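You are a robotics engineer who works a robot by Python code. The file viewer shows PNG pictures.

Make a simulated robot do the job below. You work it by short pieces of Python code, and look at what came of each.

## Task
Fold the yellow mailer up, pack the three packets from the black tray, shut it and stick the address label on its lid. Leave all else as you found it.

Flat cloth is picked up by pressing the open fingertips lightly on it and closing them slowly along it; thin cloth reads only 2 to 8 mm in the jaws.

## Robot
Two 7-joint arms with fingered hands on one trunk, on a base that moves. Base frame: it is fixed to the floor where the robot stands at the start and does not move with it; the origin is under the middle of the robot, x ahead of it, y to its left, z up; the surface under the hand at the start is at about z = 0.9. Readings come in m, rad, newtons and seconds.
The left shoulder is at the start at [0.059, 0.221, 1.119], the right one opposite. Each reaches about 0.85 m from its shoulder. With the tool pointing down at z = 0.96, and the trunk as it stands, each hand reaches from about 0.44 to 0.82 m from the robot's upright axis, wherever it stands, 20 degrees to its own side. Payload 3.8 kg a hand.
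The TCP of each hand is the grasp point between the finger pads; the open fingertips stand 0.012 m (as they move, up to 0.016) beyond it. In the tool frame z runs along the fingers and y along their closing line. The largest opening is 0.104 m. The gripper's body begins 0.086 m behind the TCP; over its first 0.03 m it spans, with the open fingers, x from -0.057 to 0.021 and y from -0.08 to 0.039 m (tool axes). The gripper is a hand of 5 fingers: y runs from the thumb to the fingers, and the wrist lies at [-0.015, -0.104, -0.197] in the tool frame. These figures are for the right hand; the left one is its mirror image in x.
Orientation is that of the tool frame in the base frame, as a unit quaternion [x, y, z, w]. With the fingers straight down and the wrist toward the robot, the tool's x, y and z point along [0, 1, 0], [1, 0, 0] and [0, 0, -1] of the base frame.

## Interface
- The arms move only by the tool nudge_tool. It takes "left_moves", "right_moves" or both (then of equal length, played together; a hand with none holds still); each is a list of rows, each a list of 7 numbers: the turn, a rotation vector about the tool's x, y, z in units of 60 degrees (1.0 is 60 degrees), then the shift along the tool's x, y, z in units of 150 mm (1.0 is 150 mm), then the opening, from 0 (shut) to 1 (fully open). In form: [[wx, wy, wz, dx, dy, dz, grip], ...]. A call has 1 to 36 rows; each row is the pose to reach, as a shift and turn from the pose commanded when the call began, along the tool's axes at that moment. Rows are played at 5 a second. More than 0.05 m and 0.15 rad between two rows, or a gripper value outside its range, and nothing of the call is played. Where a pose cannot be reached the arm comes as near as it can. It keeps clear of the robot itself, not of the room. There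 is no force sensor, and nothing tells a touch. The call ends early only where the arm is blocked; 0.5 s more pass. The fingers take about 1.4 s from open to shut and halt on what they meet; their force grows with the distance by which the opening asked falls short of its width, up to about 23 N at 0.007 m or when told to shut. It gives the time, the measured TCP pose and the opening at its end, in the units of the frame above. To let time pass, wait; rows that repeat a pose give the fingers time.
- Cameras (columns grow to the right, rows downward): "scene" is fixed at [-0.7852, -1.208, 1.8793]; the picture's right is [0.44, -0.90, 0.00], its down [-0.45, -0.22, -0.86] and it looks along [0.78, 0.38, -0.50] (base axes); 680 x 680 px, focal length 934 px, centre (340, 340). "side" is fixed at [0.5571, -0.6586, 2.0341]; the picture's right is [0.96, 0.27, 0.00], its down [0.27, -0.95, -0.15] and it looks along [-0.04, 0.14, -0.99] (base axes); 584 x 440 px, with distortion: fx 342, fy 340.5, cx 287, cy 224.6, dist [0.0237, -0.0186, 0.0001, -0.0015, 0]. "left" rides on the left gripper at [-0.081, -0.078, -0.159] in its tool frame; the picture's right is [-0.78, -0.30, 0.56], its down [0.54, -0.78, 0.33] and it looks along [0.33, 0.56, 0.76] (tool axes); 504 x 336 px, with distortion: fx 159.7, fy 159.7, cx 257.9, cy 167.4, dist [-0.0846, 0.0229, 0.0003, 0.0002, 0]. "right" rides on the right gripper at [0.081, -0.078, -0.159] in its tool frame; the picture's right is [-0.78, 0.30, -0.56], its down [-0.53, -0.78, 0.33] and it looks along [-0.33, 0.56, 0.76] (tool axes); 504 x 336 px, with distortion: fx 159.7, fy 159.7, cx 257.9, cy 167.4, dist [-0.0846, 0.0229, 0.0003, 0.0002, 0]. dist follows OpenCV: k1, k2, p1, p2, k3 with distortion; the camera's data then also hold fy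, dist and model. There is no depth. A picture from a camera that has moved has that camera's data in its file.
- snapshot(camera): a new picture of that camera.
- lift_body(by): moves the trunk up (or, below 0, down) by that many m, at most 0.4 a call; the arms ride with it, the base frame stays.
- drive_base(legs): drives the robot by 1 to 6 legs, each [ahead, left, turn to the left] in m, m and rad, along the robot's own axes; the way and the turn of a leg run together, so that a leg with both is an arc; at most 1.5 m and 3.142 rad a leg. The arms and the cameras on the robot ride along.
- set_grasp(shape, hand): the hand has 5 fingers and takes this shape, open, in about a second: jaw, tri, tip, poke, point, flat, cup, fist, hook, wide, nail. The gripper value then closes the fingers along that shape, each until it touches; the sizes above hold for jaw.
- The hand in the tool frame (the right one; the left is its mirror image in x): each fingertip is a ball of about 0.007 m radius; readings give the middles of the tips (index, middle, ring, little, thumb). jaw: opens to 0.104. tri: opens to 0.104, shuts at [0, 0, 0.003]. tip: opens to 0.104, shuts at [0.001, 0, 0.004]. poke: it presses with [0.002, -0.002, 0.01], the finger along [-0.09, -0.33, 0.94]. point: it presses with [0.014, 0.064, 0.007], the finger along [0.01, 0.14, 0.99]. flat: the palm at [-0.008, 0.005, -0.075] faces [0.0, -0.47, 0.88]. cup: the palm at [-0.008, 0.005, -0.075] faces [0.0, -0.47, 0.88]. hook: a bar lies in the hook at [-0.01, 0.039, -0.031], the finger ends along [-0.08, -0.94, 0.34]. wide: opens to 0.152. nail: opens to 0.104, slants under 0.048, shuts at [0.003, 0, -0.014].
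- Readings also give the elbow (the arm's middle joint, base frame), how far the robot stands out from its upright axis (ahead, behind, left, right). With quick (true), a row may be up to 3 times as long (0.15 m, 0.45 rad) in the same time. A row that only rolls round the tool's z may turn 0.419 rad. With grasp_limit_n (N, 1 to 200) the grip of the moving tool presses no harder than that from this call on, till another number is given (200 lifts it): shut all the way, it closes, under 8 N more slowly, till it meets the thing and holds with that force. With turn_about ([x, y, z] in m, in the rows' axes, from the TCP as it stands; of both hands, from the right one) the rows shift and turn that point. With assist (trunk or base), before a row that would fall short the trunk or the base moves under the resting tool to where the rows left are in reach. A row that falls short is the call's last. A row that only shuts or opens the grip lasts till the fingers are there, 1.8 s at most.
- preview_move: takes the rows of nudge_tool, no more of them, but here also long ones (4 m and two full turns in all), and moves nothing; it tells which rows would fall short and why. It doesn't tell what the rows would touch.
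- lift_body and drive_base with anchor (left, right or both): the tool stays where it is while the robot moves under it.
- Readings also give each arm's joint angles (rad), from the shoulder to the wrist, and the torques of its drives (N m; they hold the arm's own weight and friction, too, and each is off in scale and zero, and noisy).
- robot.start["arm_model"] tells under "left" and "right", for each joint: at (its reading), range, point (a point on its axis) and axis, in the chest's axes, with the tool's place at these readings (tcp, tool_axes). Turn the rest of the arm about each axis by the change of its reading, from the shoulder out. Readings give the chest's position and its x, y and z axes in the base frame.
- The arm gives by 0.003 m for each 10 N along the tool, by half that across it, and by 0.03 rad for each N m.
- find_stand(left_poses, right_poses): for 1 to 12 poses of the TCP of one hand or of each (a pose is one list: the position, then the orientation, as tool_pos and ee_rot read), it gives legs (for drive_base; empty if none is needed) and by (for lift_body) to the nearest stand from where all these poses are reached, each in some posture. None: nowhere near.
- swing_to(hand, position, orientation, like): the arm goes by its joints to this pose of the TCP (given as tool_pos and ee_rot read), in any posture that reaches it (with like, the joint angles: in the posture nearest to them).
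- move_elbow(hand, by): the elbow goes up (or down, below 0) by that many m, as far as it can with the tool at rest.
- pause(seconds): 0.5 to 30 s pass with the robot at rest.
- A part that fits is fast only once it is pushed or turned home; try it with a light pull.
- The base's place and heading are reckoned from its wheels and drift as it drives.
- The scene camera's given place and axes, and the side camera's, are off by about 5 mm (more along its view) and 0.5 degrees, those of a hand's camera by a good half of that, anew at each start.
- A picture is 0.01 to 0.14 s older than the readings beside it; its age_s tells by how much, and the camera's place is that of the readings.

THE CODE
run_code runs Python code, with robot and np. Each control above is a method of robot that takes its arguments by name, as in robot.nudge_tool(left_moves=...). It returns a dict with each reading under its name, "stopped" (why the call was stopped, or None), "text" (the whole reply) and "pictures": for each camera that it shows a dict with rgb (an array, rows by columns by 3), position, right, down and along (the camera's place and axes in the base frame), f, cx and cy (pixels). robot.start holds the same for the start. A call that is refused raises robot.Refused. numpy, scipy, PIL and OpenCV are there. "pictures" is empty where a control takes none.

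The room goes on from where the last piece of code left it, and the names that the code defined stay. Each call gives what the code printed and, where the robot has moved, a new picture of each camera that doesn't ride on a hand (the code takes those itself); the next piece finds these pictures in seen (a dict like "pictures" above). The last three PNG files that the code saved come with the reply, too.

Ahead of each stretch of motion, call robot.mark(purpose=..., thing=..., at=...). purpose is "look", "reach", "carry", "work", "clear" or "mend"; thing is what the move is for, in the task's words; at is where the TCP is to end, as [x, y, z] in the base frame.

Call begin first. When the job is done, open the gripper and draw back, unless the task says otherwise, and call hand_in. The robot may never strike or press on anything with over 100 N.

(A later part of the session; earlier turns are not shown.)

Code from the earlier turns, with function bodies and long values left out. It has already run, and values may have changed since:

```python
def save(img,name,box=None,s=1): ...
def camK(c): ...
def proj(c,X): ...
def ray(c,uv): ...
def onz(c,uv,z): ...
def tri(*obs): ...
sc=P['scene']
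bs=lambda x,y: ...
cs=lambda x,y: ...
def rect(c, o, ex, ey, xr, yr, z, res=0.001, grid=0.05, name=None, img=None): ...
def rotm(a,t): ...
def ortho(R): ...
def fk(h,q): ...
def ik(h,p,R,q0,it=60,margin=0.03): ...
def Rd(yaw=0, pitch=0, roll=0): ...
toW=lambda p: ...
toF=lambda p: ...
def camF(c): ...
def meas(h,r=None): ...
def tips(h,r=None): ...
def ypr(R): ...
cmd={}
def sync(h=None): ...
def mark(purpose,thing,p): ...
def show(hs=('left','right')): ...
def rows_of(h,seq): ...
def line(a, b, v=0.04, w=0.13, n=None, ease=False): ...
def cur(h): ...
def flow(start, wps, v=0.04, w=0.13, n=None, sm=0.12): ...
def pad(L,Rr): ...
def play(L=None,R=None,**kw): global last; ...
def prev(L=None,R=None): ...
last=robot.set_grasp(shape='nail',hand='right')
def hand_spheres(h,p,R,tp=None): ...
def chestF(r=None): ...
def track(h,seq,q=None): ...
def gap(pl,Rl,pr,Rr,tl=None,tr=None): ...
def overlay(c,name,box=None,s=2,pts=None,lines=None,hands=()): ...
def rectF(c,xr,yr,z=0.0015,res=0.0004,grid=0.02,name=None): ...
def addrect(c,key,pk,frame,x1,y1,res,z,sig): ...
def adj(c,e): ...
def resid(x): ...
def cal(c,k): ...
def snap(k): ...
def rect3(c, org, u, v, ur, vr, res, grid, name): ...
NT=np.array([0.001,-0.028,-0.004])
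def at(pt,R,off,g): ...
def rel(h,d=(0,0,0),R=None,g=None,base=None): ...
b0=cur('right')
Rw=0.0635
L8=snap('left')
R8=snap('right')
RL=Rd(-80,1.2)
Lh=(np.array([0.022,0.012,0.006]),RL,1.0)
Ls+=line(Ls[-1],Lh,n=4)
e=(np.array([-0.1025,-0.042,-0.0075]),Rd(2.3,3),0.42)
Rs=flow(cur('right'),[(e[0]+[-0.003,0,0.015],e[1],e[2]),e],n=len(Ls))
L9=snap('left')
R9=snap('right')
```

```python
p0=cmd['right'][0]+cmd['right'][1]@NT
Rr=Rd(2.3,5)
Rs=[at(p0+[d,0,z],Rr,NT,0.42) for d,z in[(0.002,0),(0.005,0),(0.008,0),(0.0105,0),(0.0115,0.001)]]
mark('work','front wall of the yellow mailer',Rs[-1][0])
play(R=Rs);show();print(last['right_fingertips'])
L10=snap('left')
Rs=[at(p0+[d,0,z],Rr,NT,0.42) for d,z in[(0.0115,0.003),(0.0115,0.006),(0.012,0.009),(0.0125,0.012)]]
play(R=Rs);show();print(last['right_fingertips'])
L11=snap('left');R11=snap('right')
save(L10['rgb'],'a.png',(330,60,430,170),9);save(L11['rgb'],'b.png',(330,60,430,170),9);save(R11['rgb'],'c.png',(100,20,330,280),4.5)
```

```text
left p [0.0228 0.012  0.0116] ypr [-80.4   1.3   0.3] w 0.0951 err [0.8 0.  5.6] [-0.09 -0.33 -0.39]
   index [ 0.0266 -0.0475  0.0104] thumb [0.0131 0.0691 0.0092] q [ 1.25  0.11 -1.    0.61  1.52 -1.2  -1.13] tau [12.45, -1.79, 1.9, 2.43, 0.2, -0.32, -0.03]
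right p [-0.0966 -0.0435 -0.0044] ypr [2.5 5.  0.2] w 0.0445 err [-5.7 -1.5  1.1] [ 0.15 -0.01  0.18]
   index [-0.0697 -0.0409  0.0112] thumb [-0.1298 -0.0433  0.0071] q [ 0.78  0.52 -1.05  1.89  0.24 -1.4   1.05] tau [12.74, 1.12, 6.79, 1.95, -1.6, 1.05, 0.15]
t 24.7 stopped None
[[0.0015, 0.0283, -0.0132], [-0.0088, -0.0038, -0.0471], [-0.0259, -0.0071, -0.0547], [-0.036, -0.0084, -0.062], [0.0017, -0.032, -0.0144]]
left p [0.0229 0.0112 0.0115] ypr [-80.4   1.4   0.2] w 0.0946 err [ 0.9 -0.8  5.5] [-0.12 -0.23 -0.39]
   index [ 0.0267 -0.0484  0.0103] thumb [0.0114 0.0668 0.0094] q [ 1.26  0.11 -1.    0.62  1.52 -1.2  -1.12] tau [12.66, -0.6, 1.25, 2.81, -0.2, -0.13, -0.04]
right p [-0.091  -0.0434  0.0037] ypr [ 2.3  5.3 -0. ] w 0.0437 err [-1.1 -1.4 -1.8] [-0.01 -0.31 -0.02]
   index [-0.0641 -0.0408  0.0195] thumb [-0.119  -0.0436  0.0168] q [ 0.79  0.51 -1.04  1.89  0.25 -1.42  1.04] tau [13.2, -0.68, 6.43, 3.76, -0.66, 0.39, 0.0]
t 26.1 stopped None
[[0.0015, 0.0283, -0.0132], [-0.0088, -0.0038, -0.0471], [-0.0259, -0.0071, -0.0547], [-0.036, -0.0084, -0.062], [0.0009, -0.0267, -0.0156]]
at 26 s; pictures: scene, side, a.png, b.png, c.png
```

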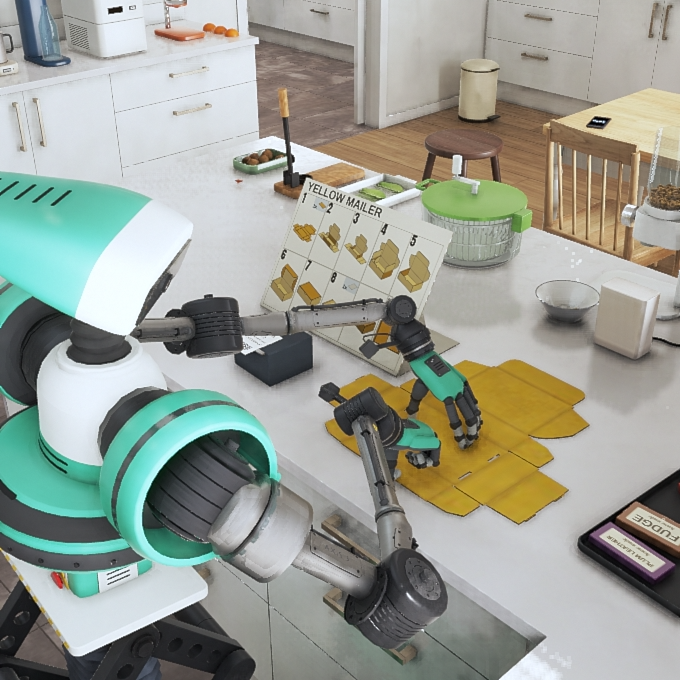

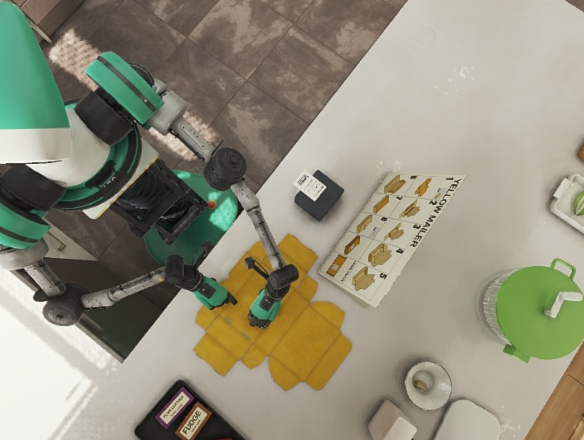

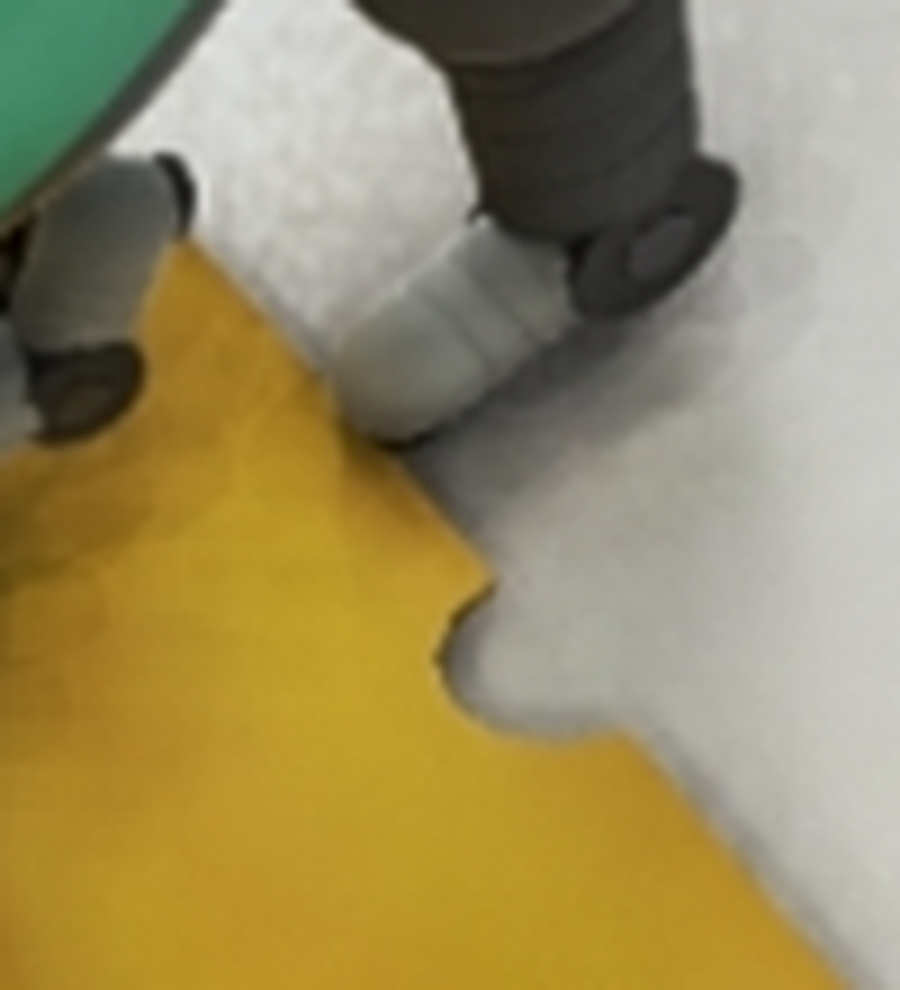

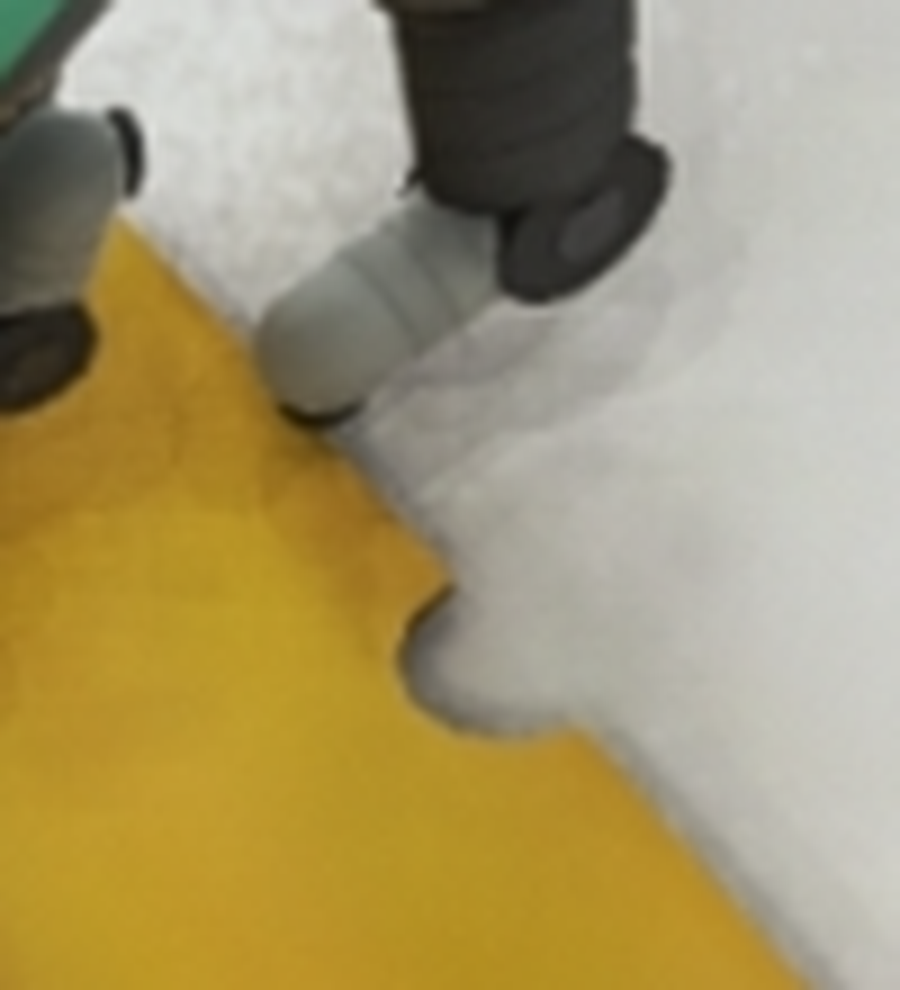

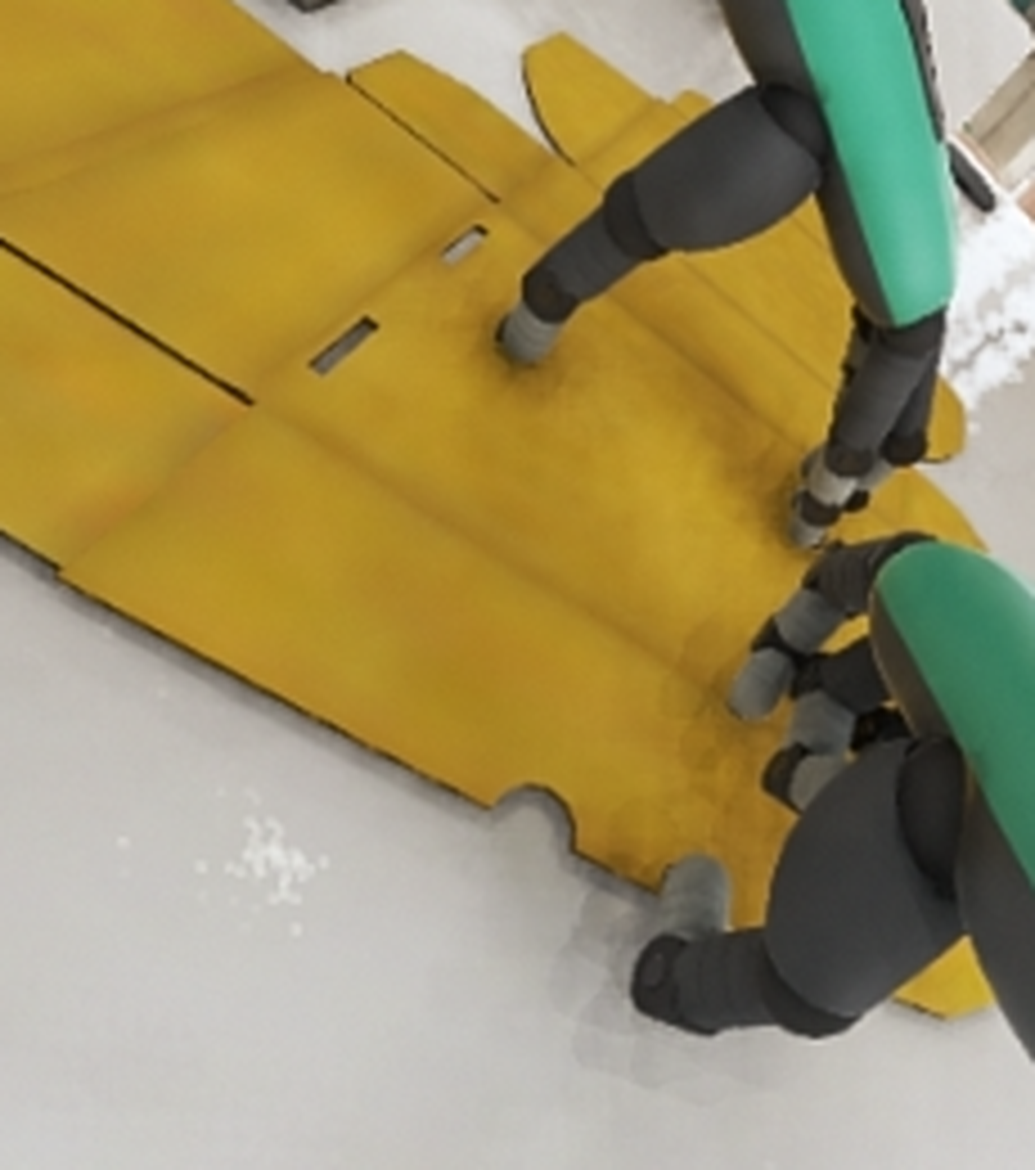

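```python
rectF(cal(sc,'scene'),(-0.15,0.34),(-0.26,0.26),z=0.001,res=0.0004,grid=0.02,name='a.png')
rectF(R11,(-0.28,0.1),(-0.2,0.3),z=-0.001,res=0.0004,grid=0.02,name='b.png')
rectF(L11,(-0.28,0.1),(-0.45,0.2),z=-0.001,res=0.0005,grid=0.02,name='c.png')
```

```text
at 26 s; pictures: a.png, b.png, c.png
```

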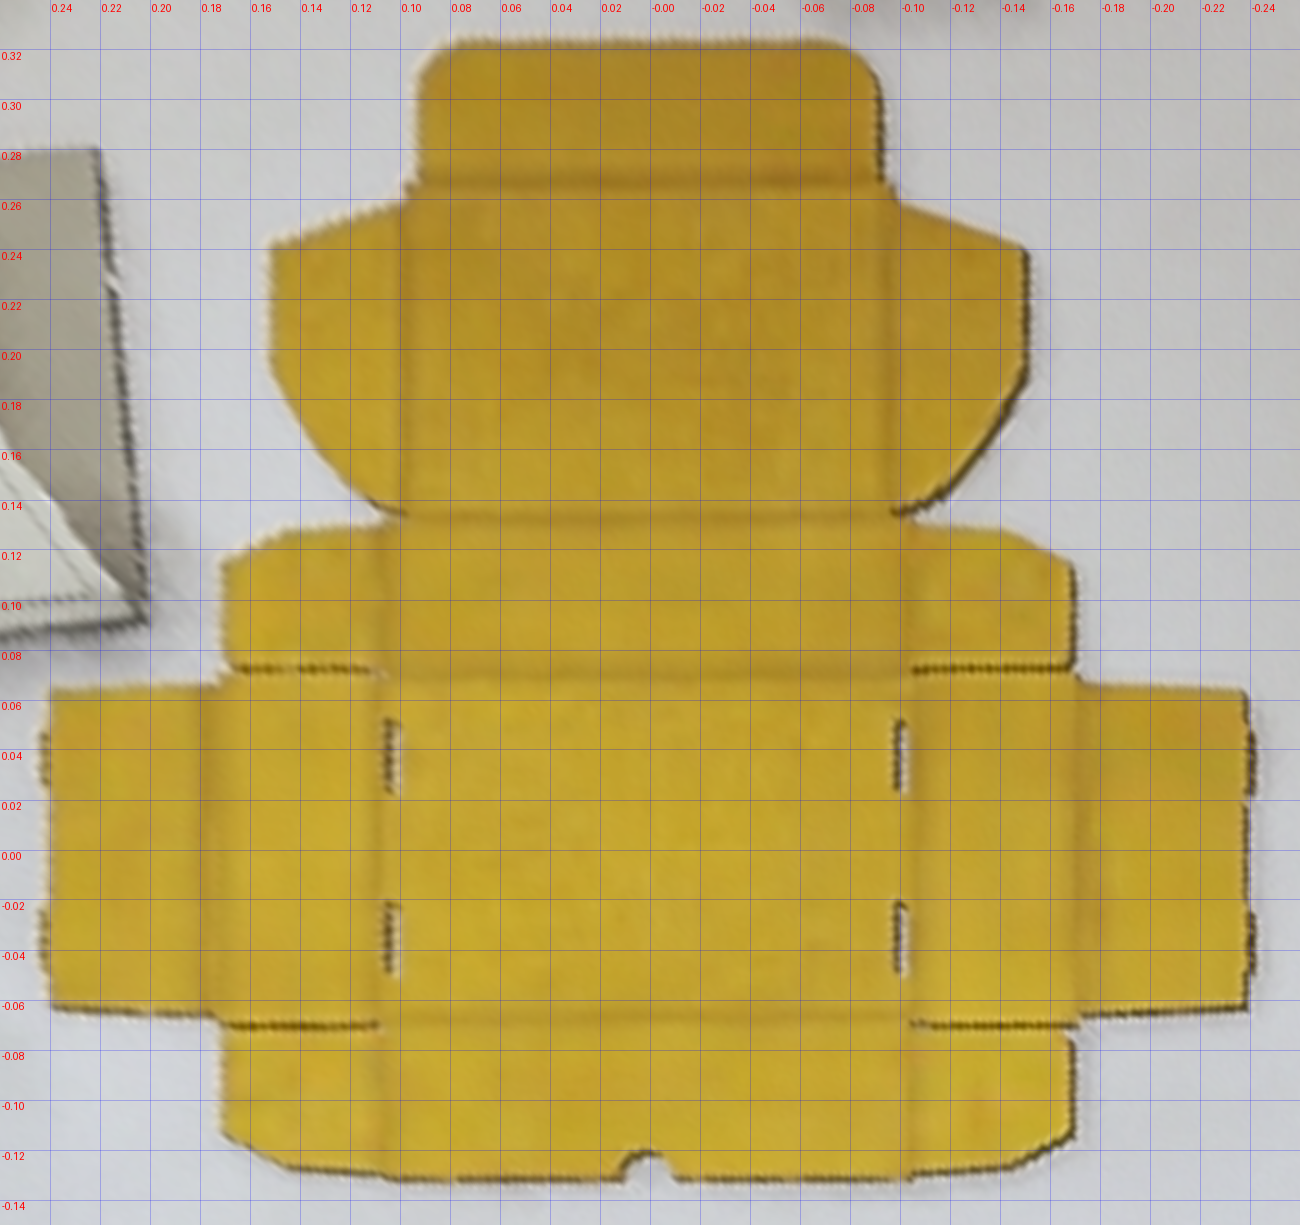

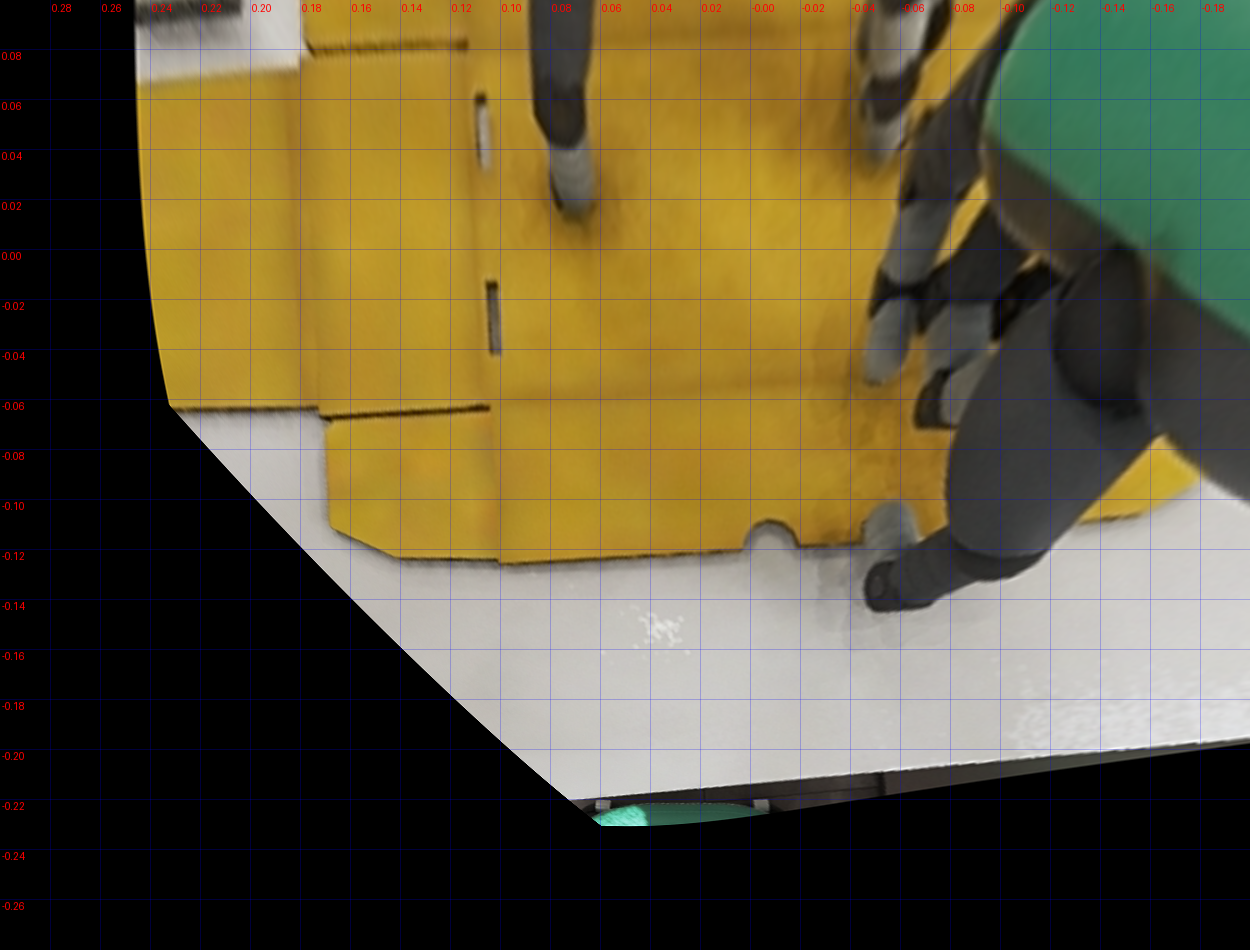

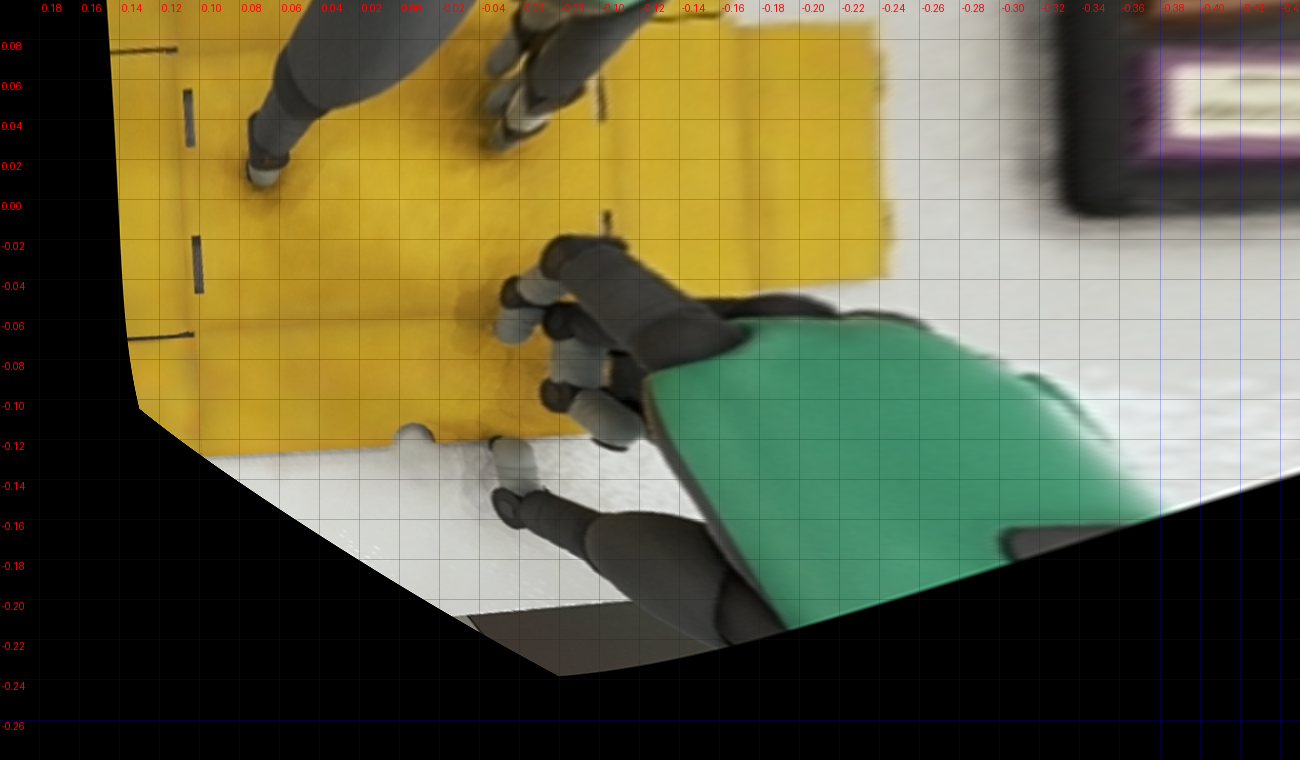

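```python
DIM=dict(a=0.0685,b=0.108,be=0.1057,H=0.0635,lid=0.134,bl=0.097,Ho=0.0632,rim=0.0075,Hi=0.0603)
ST=dict(x=0.011,y=0.0,yaw=3.5,z=0.001,tilt=0,front=0,back=0,lid=0,tuck=0,dl=0,dr=0,efl=0,efr=0,ebl=0,ebr=0,sl=0,sr=0,rl=0,rr=0,il=0,ir=0)
def T4(R=np.eye(3),t=(0,0,0)):
    M=np.eye(4);M[:3,:3]=R;M[:3,3]=t;return M
def hinge(t,dirdeg,ang):
    # child frame: x outward from the crease, y along it, z the inner face's normal
    return T4(rotm([0,0,1],np.radians(dirdeg))@rotm([0,1,0],-np.radians(ang)),t)
def frames(s):
    D=DIM;F={}
    F['base']=T4(rotm([0,0,1],np.radians(s['yaw'])),(s['x'],s['y'],s['z']))@T4(t=(D['a'],0,0))@T4(rotm([0,1,0],np.radians(s['tilt'])))@T4(t=(-D['a'],0,0))
    F['front']=F['base']@hinge((-D['a'],0,0),180,s['front']);F['back']=F['base']@hinge((D['a'],0,0),0,s['back'])
    F['efl']=F['front']@hinge((0,-D['be'],0),-90,s['efl']);F['efr']=F['front']@hinge((0,D['be'],0),90,s['efr'])
    F['ebl']=F['back']@hinge((0,D['be'],0),90,s['ebl']);F['ebr']=F['back']@hinge((0,-D['be'],0),-90,s['ebr'])
    F['lid']=F['back']@hinge((D['H']+0.0005,0,0),0,s['lid']);F['tuck']=F['lid']@hinge((D['lid'],0,0),0,s['tuck'])
    F['dl']=F['lid']@hinge((0,D['bl'],0),90,s['dl']);F['dr']=F['lid']@hinge((0,-D['bl'],0),-90,s['dr'])
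    for k,sg in(('l',1),('r',-1)):
        F['s'+k]=F['base']@hinge((0,sg*D['b'],0),90*sg,s['s'+k]);F['r'+k]=F['s'+k]@hinge((D['Ho'],0,0),0,s['r'+k]);F['i'+k]=F['r'+k]@hinge((D['rim'],0,0),0,s['i'+k])
    return F
ear=np.array([(0,0.004),(0.060,0.004),(0.0638,0.0075),(0.0638,0.045),(0.038,0.0595),(0,0.0615)])
dust=np.array([(0,0.001),(0.016,0.006),(0.035,0.029),(0.054,0.06),(0.054,0.108),(0,0.126)])
def rc(L,w):return np.array([(0,-w),(L,-w),(L,w),(0,w)])
POLY=dict(base=np.array([(-.0685,-.108),(.0685,-.108),(.0685,.108),(-.0685,.108)]),
 front=np.array([(0,-.1057),(.0635,-.1057),(.0635,-.011),(.056,-.008),(.0535,0),(.056,.008),(.0635,.011),(.0635,.1057),(0,.1057)]),back=rc(.064,.1057),
 efl=ear,efr=ear*[1,-1],ebl=ear*[1,-1],ebr=ear,lid=rc(.134,.097),
 tuck=np.array([(0,-.092),(.039,-.092),(.052,-.086),(.057,-.074),(.057,.074),(.052,.086),(.039,.092),(0,.092)]),dl=dust*[1,-1],dr=dust,
 sl=rc(.0632,.0695),sr=rc(.0632,.0695),rl=rc(.0075,.066),rr=rc(.0075,.066))
POLY['il']=POLY['ir']=np.array([(0,-.066),(.0603,-.0635),(.0603,-.049),(.0635,-.048),(.0635,-.025),(.0603,-.024),(.0603,.024),(.0635,.025),(.0635,.048),(.0603,.049),(.0603,.0635),(0,.066)])
def P3(F,k,uv,z=0):
    uv=np.atleast_2d(uv);X=np.c_[uv,np.full(len(uv),z)]@F[k][:3,:3].T+F[k][:3,3];return X if len(X)>1 else X[0]
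def boxlines(s,only=None):
    F=frames(s);L=[P3(F,k,np.r_[v,v[:1]]) for k,v in POLY.items() if only is None or k in only]
    for sx in(-1,1):
        for sy in(-1,1):L.append(P3(F,'base',np.array([(.022,.0996),(.051,.0996),(.051,.104),(.022,.104),(.022,.0996)])*[sx,sy]))
    return L
def edge_x(y):return -0.2135-0.0945*y
def pics():
    global CL,CRr,CS,CD
    CL=snap('left');CRr=snap('right');CS=snap('scene');CD=snap('side')
Ld=rel('left',(-0.055,0,-0.001),R=Rd(-78,0))
Ls=[rel('left',(0,0,-0.001),R=Rd(-80,0))];Ls+=flow(Ls[0],[Ld],v=0.012)
Rh=at([-0.21,-0.05,0.03],Rd(5.4,25),NT,0.42)
Rs=flow(cur('right'),[rel('right',(-0.03,0,0.025),R=Rd(4,12)),Rh],n=len(Ls))
print(len(Ls));prev(Ls,Rs)
mark('carry','yellow mailer',Ld[0])
play(Ls,Rs);show();pics()
s=dict(ST,x=-0.044,yaw=5.5,y=0.0)
overlay(CL,'a.png',None,2.5,lines=boxlines(s));overlay(CRr,'b.png',None,2.5,lines=boxlines(s))
```

```text
7
every row is in reach
left fingertips at the last pose, as now bent (base frame): [[0.431, -0.796, 0.903], [0.448, -0.801, 0.902], [0.463, -0.806, 0.906], [0.479, -0.807, 0.925], [0.467, -0.685, 0.905]]
right fingertips at the last pose, as now bent (base frame): [[0.307, -0.734, 0.963], [0.262, -0.727, 0.979], [0.251, -0.74, 0.985], [0.243, -0.749, 0.991], [0.257, -0.715, 0.939]]
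left p [-0.0285  0.0099  0.0113] ypr [-78.    1.4   0.5] w 0.096 err [ 4.5 -2.1  6.3] [-1.29 -0.81  0.04]
   index [-0.0221 -0.0494  0.0101] thumb [-0.0422  0.0679  0.0088] q [ 1.12  0.36 -1.05  1.16  1.46 -1.14 -0.8 ] tau [9.08, 0.58, 1.3, 2.42, -0.11, -1.46, -0.06]
right p [-0.185  -0.0496  0.0375] ypr [ 5.4 25.3  0.1] w 0.0437 err [-2.1 -1.2 -0.7] [ 0.16 -0.31 -0.03]
   index [-0.1653 -0.0463  0.0615] thumb [-0.2193 -0.0519  0.0384] q [ 0.59  0.74 -1.2   2.36 -0.28 -1.42  1.26] tau [8.45, 1.22, 5.04, 4.68, -0.95, 0.42, 0.02]
t 30.1 stopped None
at 30 s; pictures: scene, side, a.png, b.png
```

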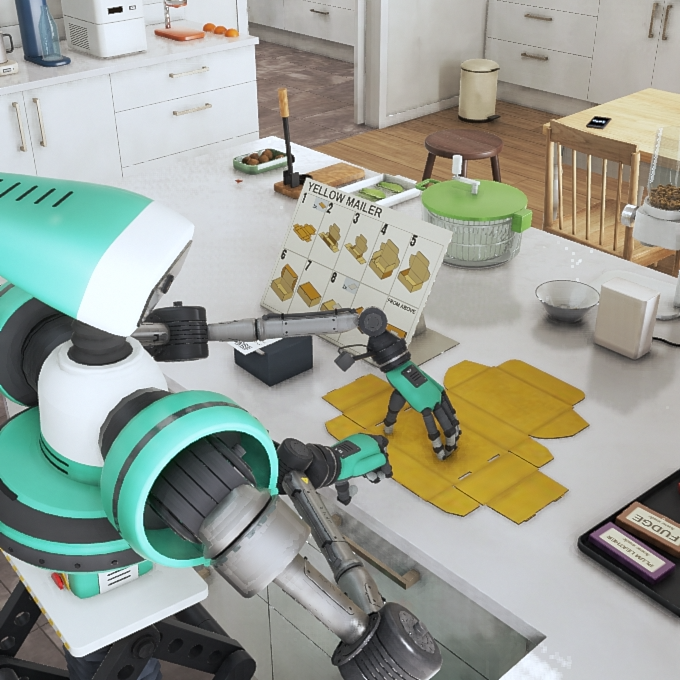

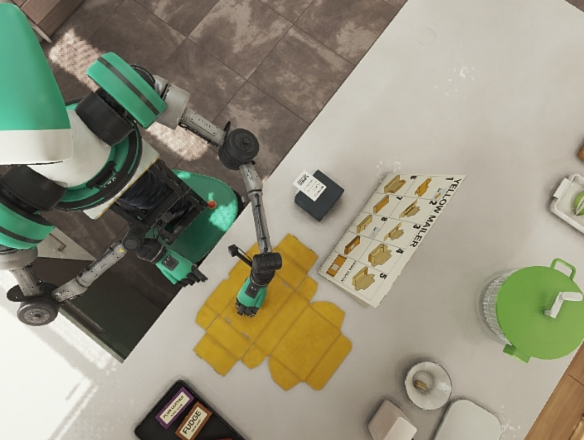

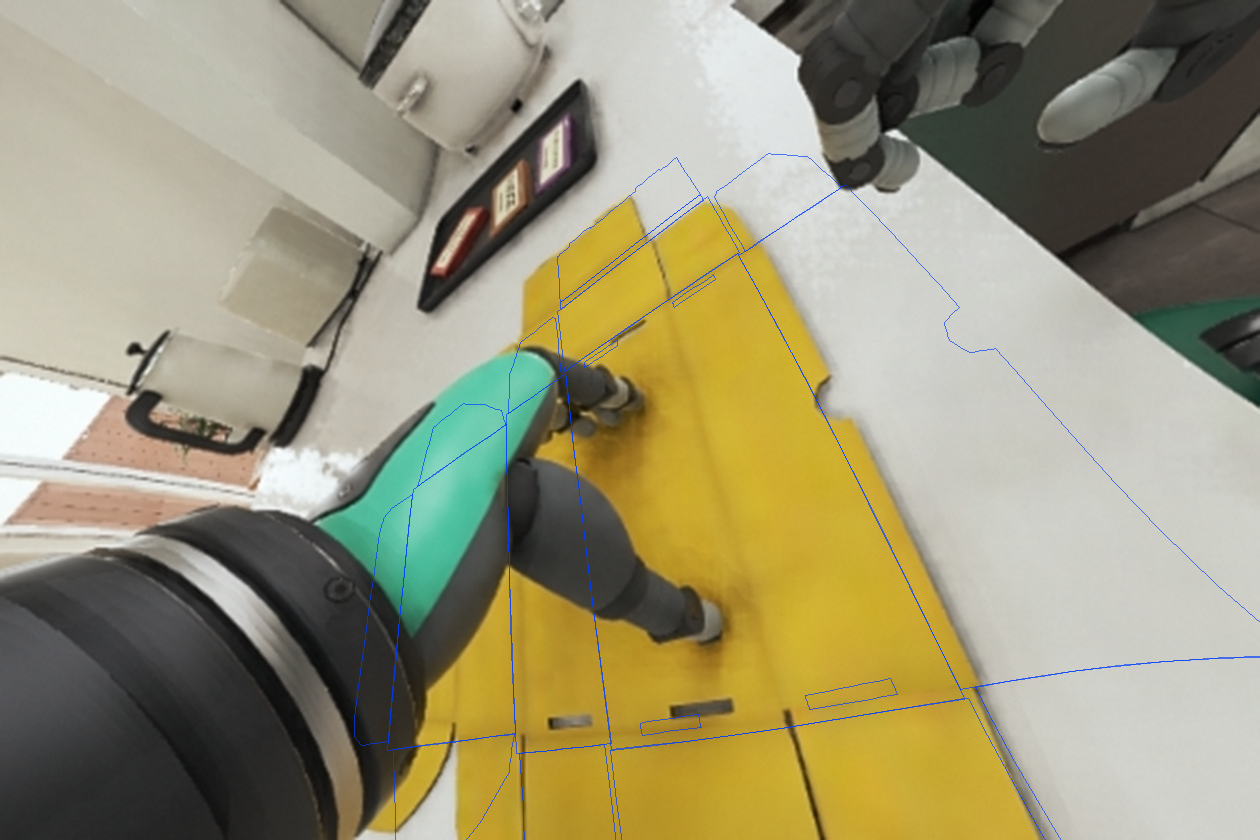

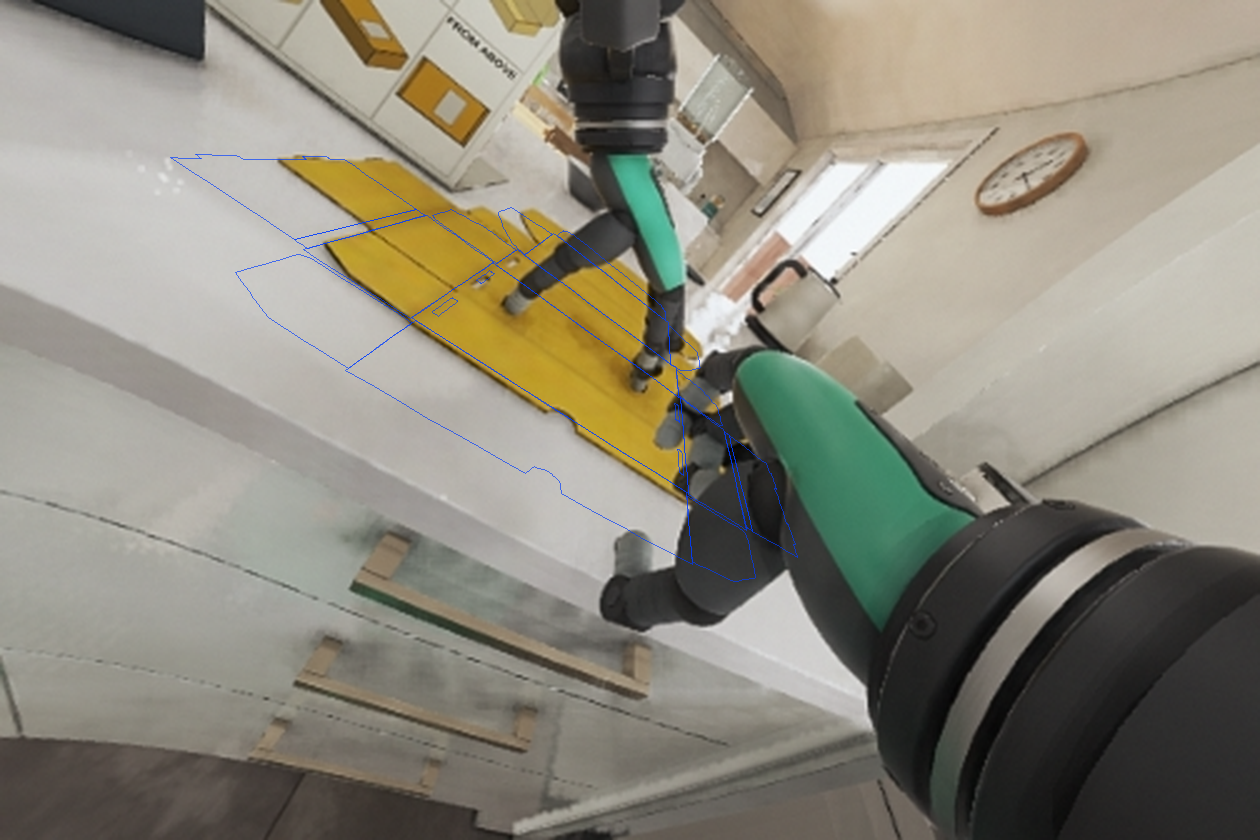

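```python
overlay(CRr,'a.png',(185,80,285,170),12,pts=list(tips('left')))
overlay(CS,'b.png',(370,380,480,470),11)
overlay(CL,'c.png',(215,135,305,270),8,pts=list(tips('left')))
print(last['left_fingertips'],tips('left'))
def jacF(h,r=None):
    r=r or last;cp,cr=chestF(r);p,R,pts,axs=fk(h,r[h+'_joint angles'])
    return np.r_[cr@np.cross(axs,p-pts).T,cr@axs.T]
J=jacF('left');print(J)
```

```text
[[-0.0062, 0.0593, 0.0026], [0.0107, 0.0583, 0.0028], [0.0264, 0.0597, -0.0006], [0.0432, 0.0563, -0.019], [-0.0014, -0.0597, 0.001]] [[-0.0221 -0.0494  0.0101]
 [-0.0058 -0.0449  0.0101]
 [ 0.0098 -0.043   0.0136]
 [ 0.0253 -0.0357  0.0321]
 [-0.0422  0.0679  0.0088]]
[[ 0.3122  0.1816  0.206  -0.1555 -0.1259  0.1834 -0.0322]
 [ 0.0009  0.6236 -0.0063 -0.2923 -0.1557 -0.1069 -0.019 ]
 [ 0.5393 -0.1033  0.3604  0.2122  0.0805  0.0692  0.0089]
 [ 0.0025  0.4908 -0.8152 -0.2737 -0.7941 -0.5703 -0.1381]
 [-1.      0.0014 -0.3523 -0.4653  0.6031 -0.6965  0.604 ]
 [ 0.0002  0.8713  0.4598 -0.8418 -0.0752  0.4356  0.7849]]
at 30 s; pictures: a.png, b.png, c.png
```

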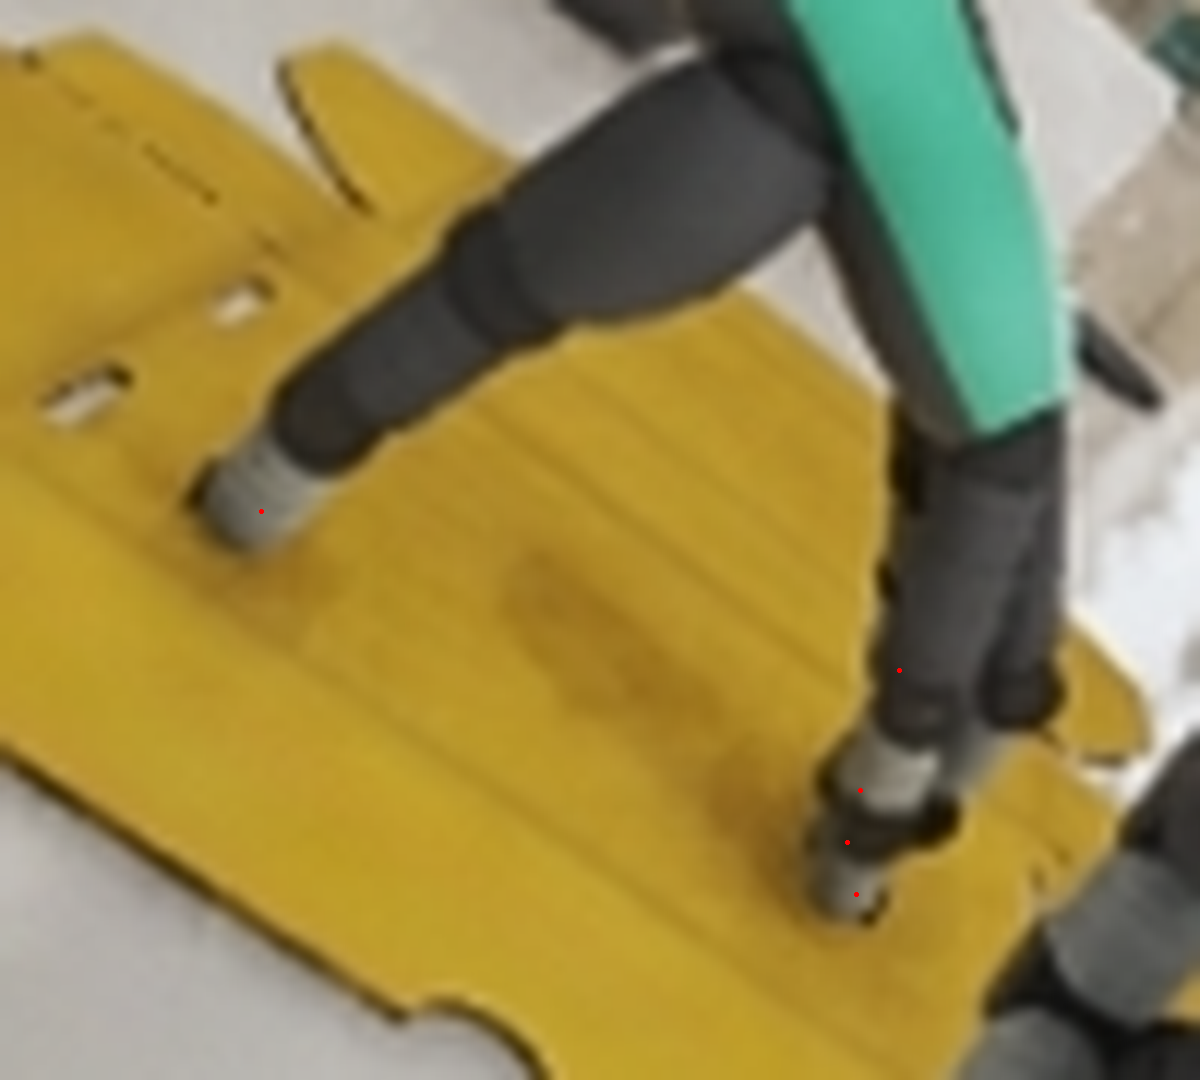

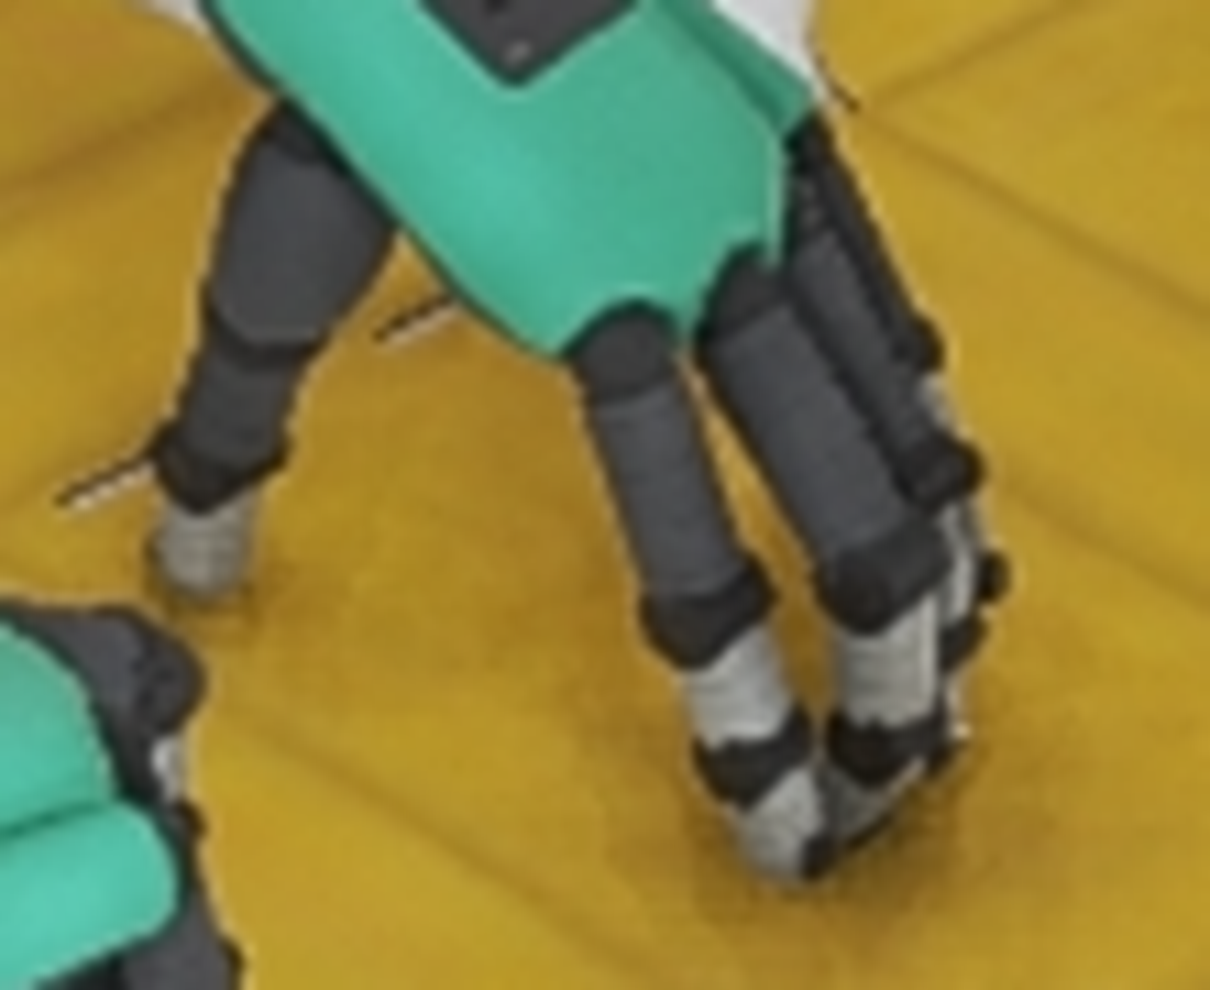

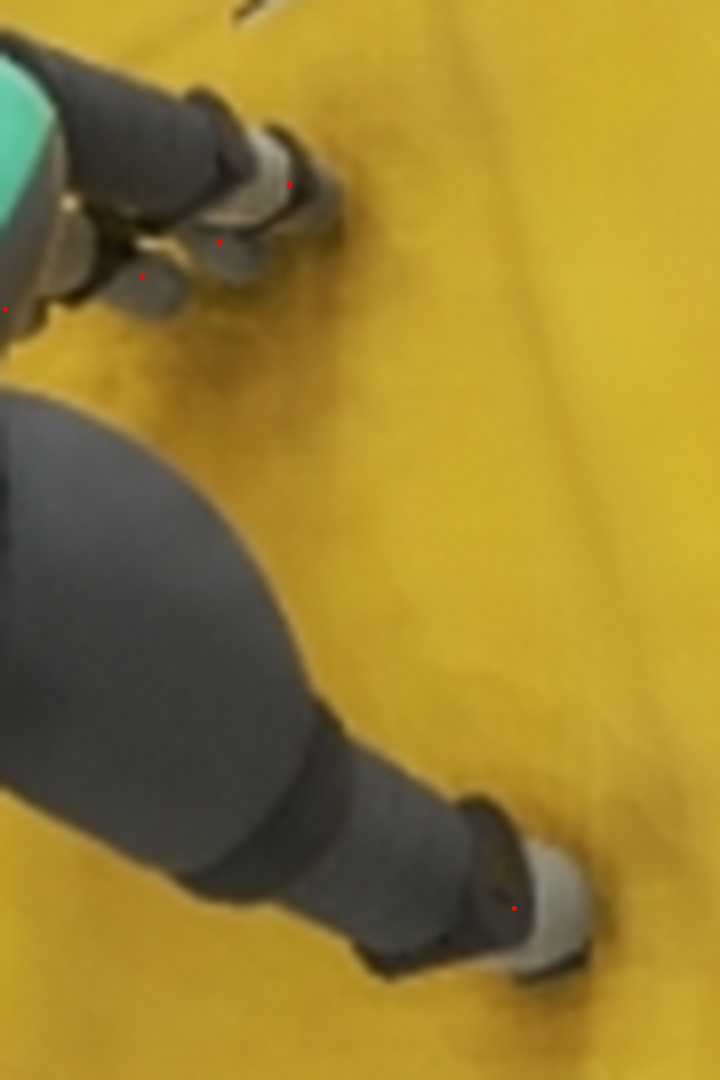

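```python
TJ=np.array([-0.0002,-0.0594,0.0021])
RL=Rd(-55,6)
a=rel('left',(0.004,-0.002,0.018));b=at([-0.002,0.009,0.022],RL,TJ,1.0);c=at([-0.002,0.009,0.004],RL,TJ,1.0);d=at([-0.062,0.009,0.004],RL,TJ,1.0)
Ls=flow(cur('left'),[a,b],v=0.03,w=0.12);Ls+=line(b,c,n=3)
print([gap(x[0],x[1],*cmd['right']) for x in Ls+[d]]);prev(Ls+line(c,d,n=6))
mark('mend','yellow mailer',c[0]);play(Ls);show(['left'])
mark('carry','yellow mailer',d[0]);play(flow(c,[d],v=0.012));show(['left']);pics()
s=dict(ST,x=-0.044,yaw=4,y=0.0)
overlay(CL,'a.png',None,2.5,lines=boxlines(s));overlay(CRr,'b.png',None,2.5,lines=boxlines(s))
```

```text
[(0.0961, (7, 13)), (0.0958, (3, 12)), (0.0844, (3, 12)), (0.0755, (3, 12)), (0.0702, (3, 12)), (0.0692, (3, 12)), (0.065, (3, 12)), (0.061, (3, 12)), (0.0572, (3, 12)), (0.0284, (3, 11))]
every row is in reach
left fingertips at the last pose, as now bent (base frame): [[0.436, -0.848, 0.917], [0.453, -0.845, 0.916], [0.469, -0.844, 0.92], [0.484, -0.836, 0.939], [0.424, -0.734, 0.906]]
left p [ 0.0319 -0.0408  0.0154] ypr [-55.4   6.1   0. ] w 0.1019 err [-0.1 -1.7  3.1] [-0.06 -0.07 -0.44]
   index [ 0.0604 -0.0931  0.0191] thumb [-0.0011  0.008   0.0084] q [ 1.16  0.19 -1.06  0.97  1.24 -0.9  -0.41] tau [14.85, -0.6, 3.96, 3.46, 0.01, 0.28, -0.01]
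t 34.5 stopped None
left p [-0.0261 -0.0393  0.0152] ypr [-55.7   6.    0.3] w 0.0985 err [ 1.9 -0.2  2.9] [ 0.16 -0.22 -0.66]
   index [ 0.0022 -0.0917  0.0188] thumb [-0.0597  0.0095  0.0078] q [ 1.08  0.36 -1.12  1.35  1.12 -0.92 -0.17] tau [11.66, -1.09, 3.62, 3.32, 0.51, -0.13, 0.17]
t 36.1 stopped None
at 36 s; pictures: scene, side, a.png, b.png
```

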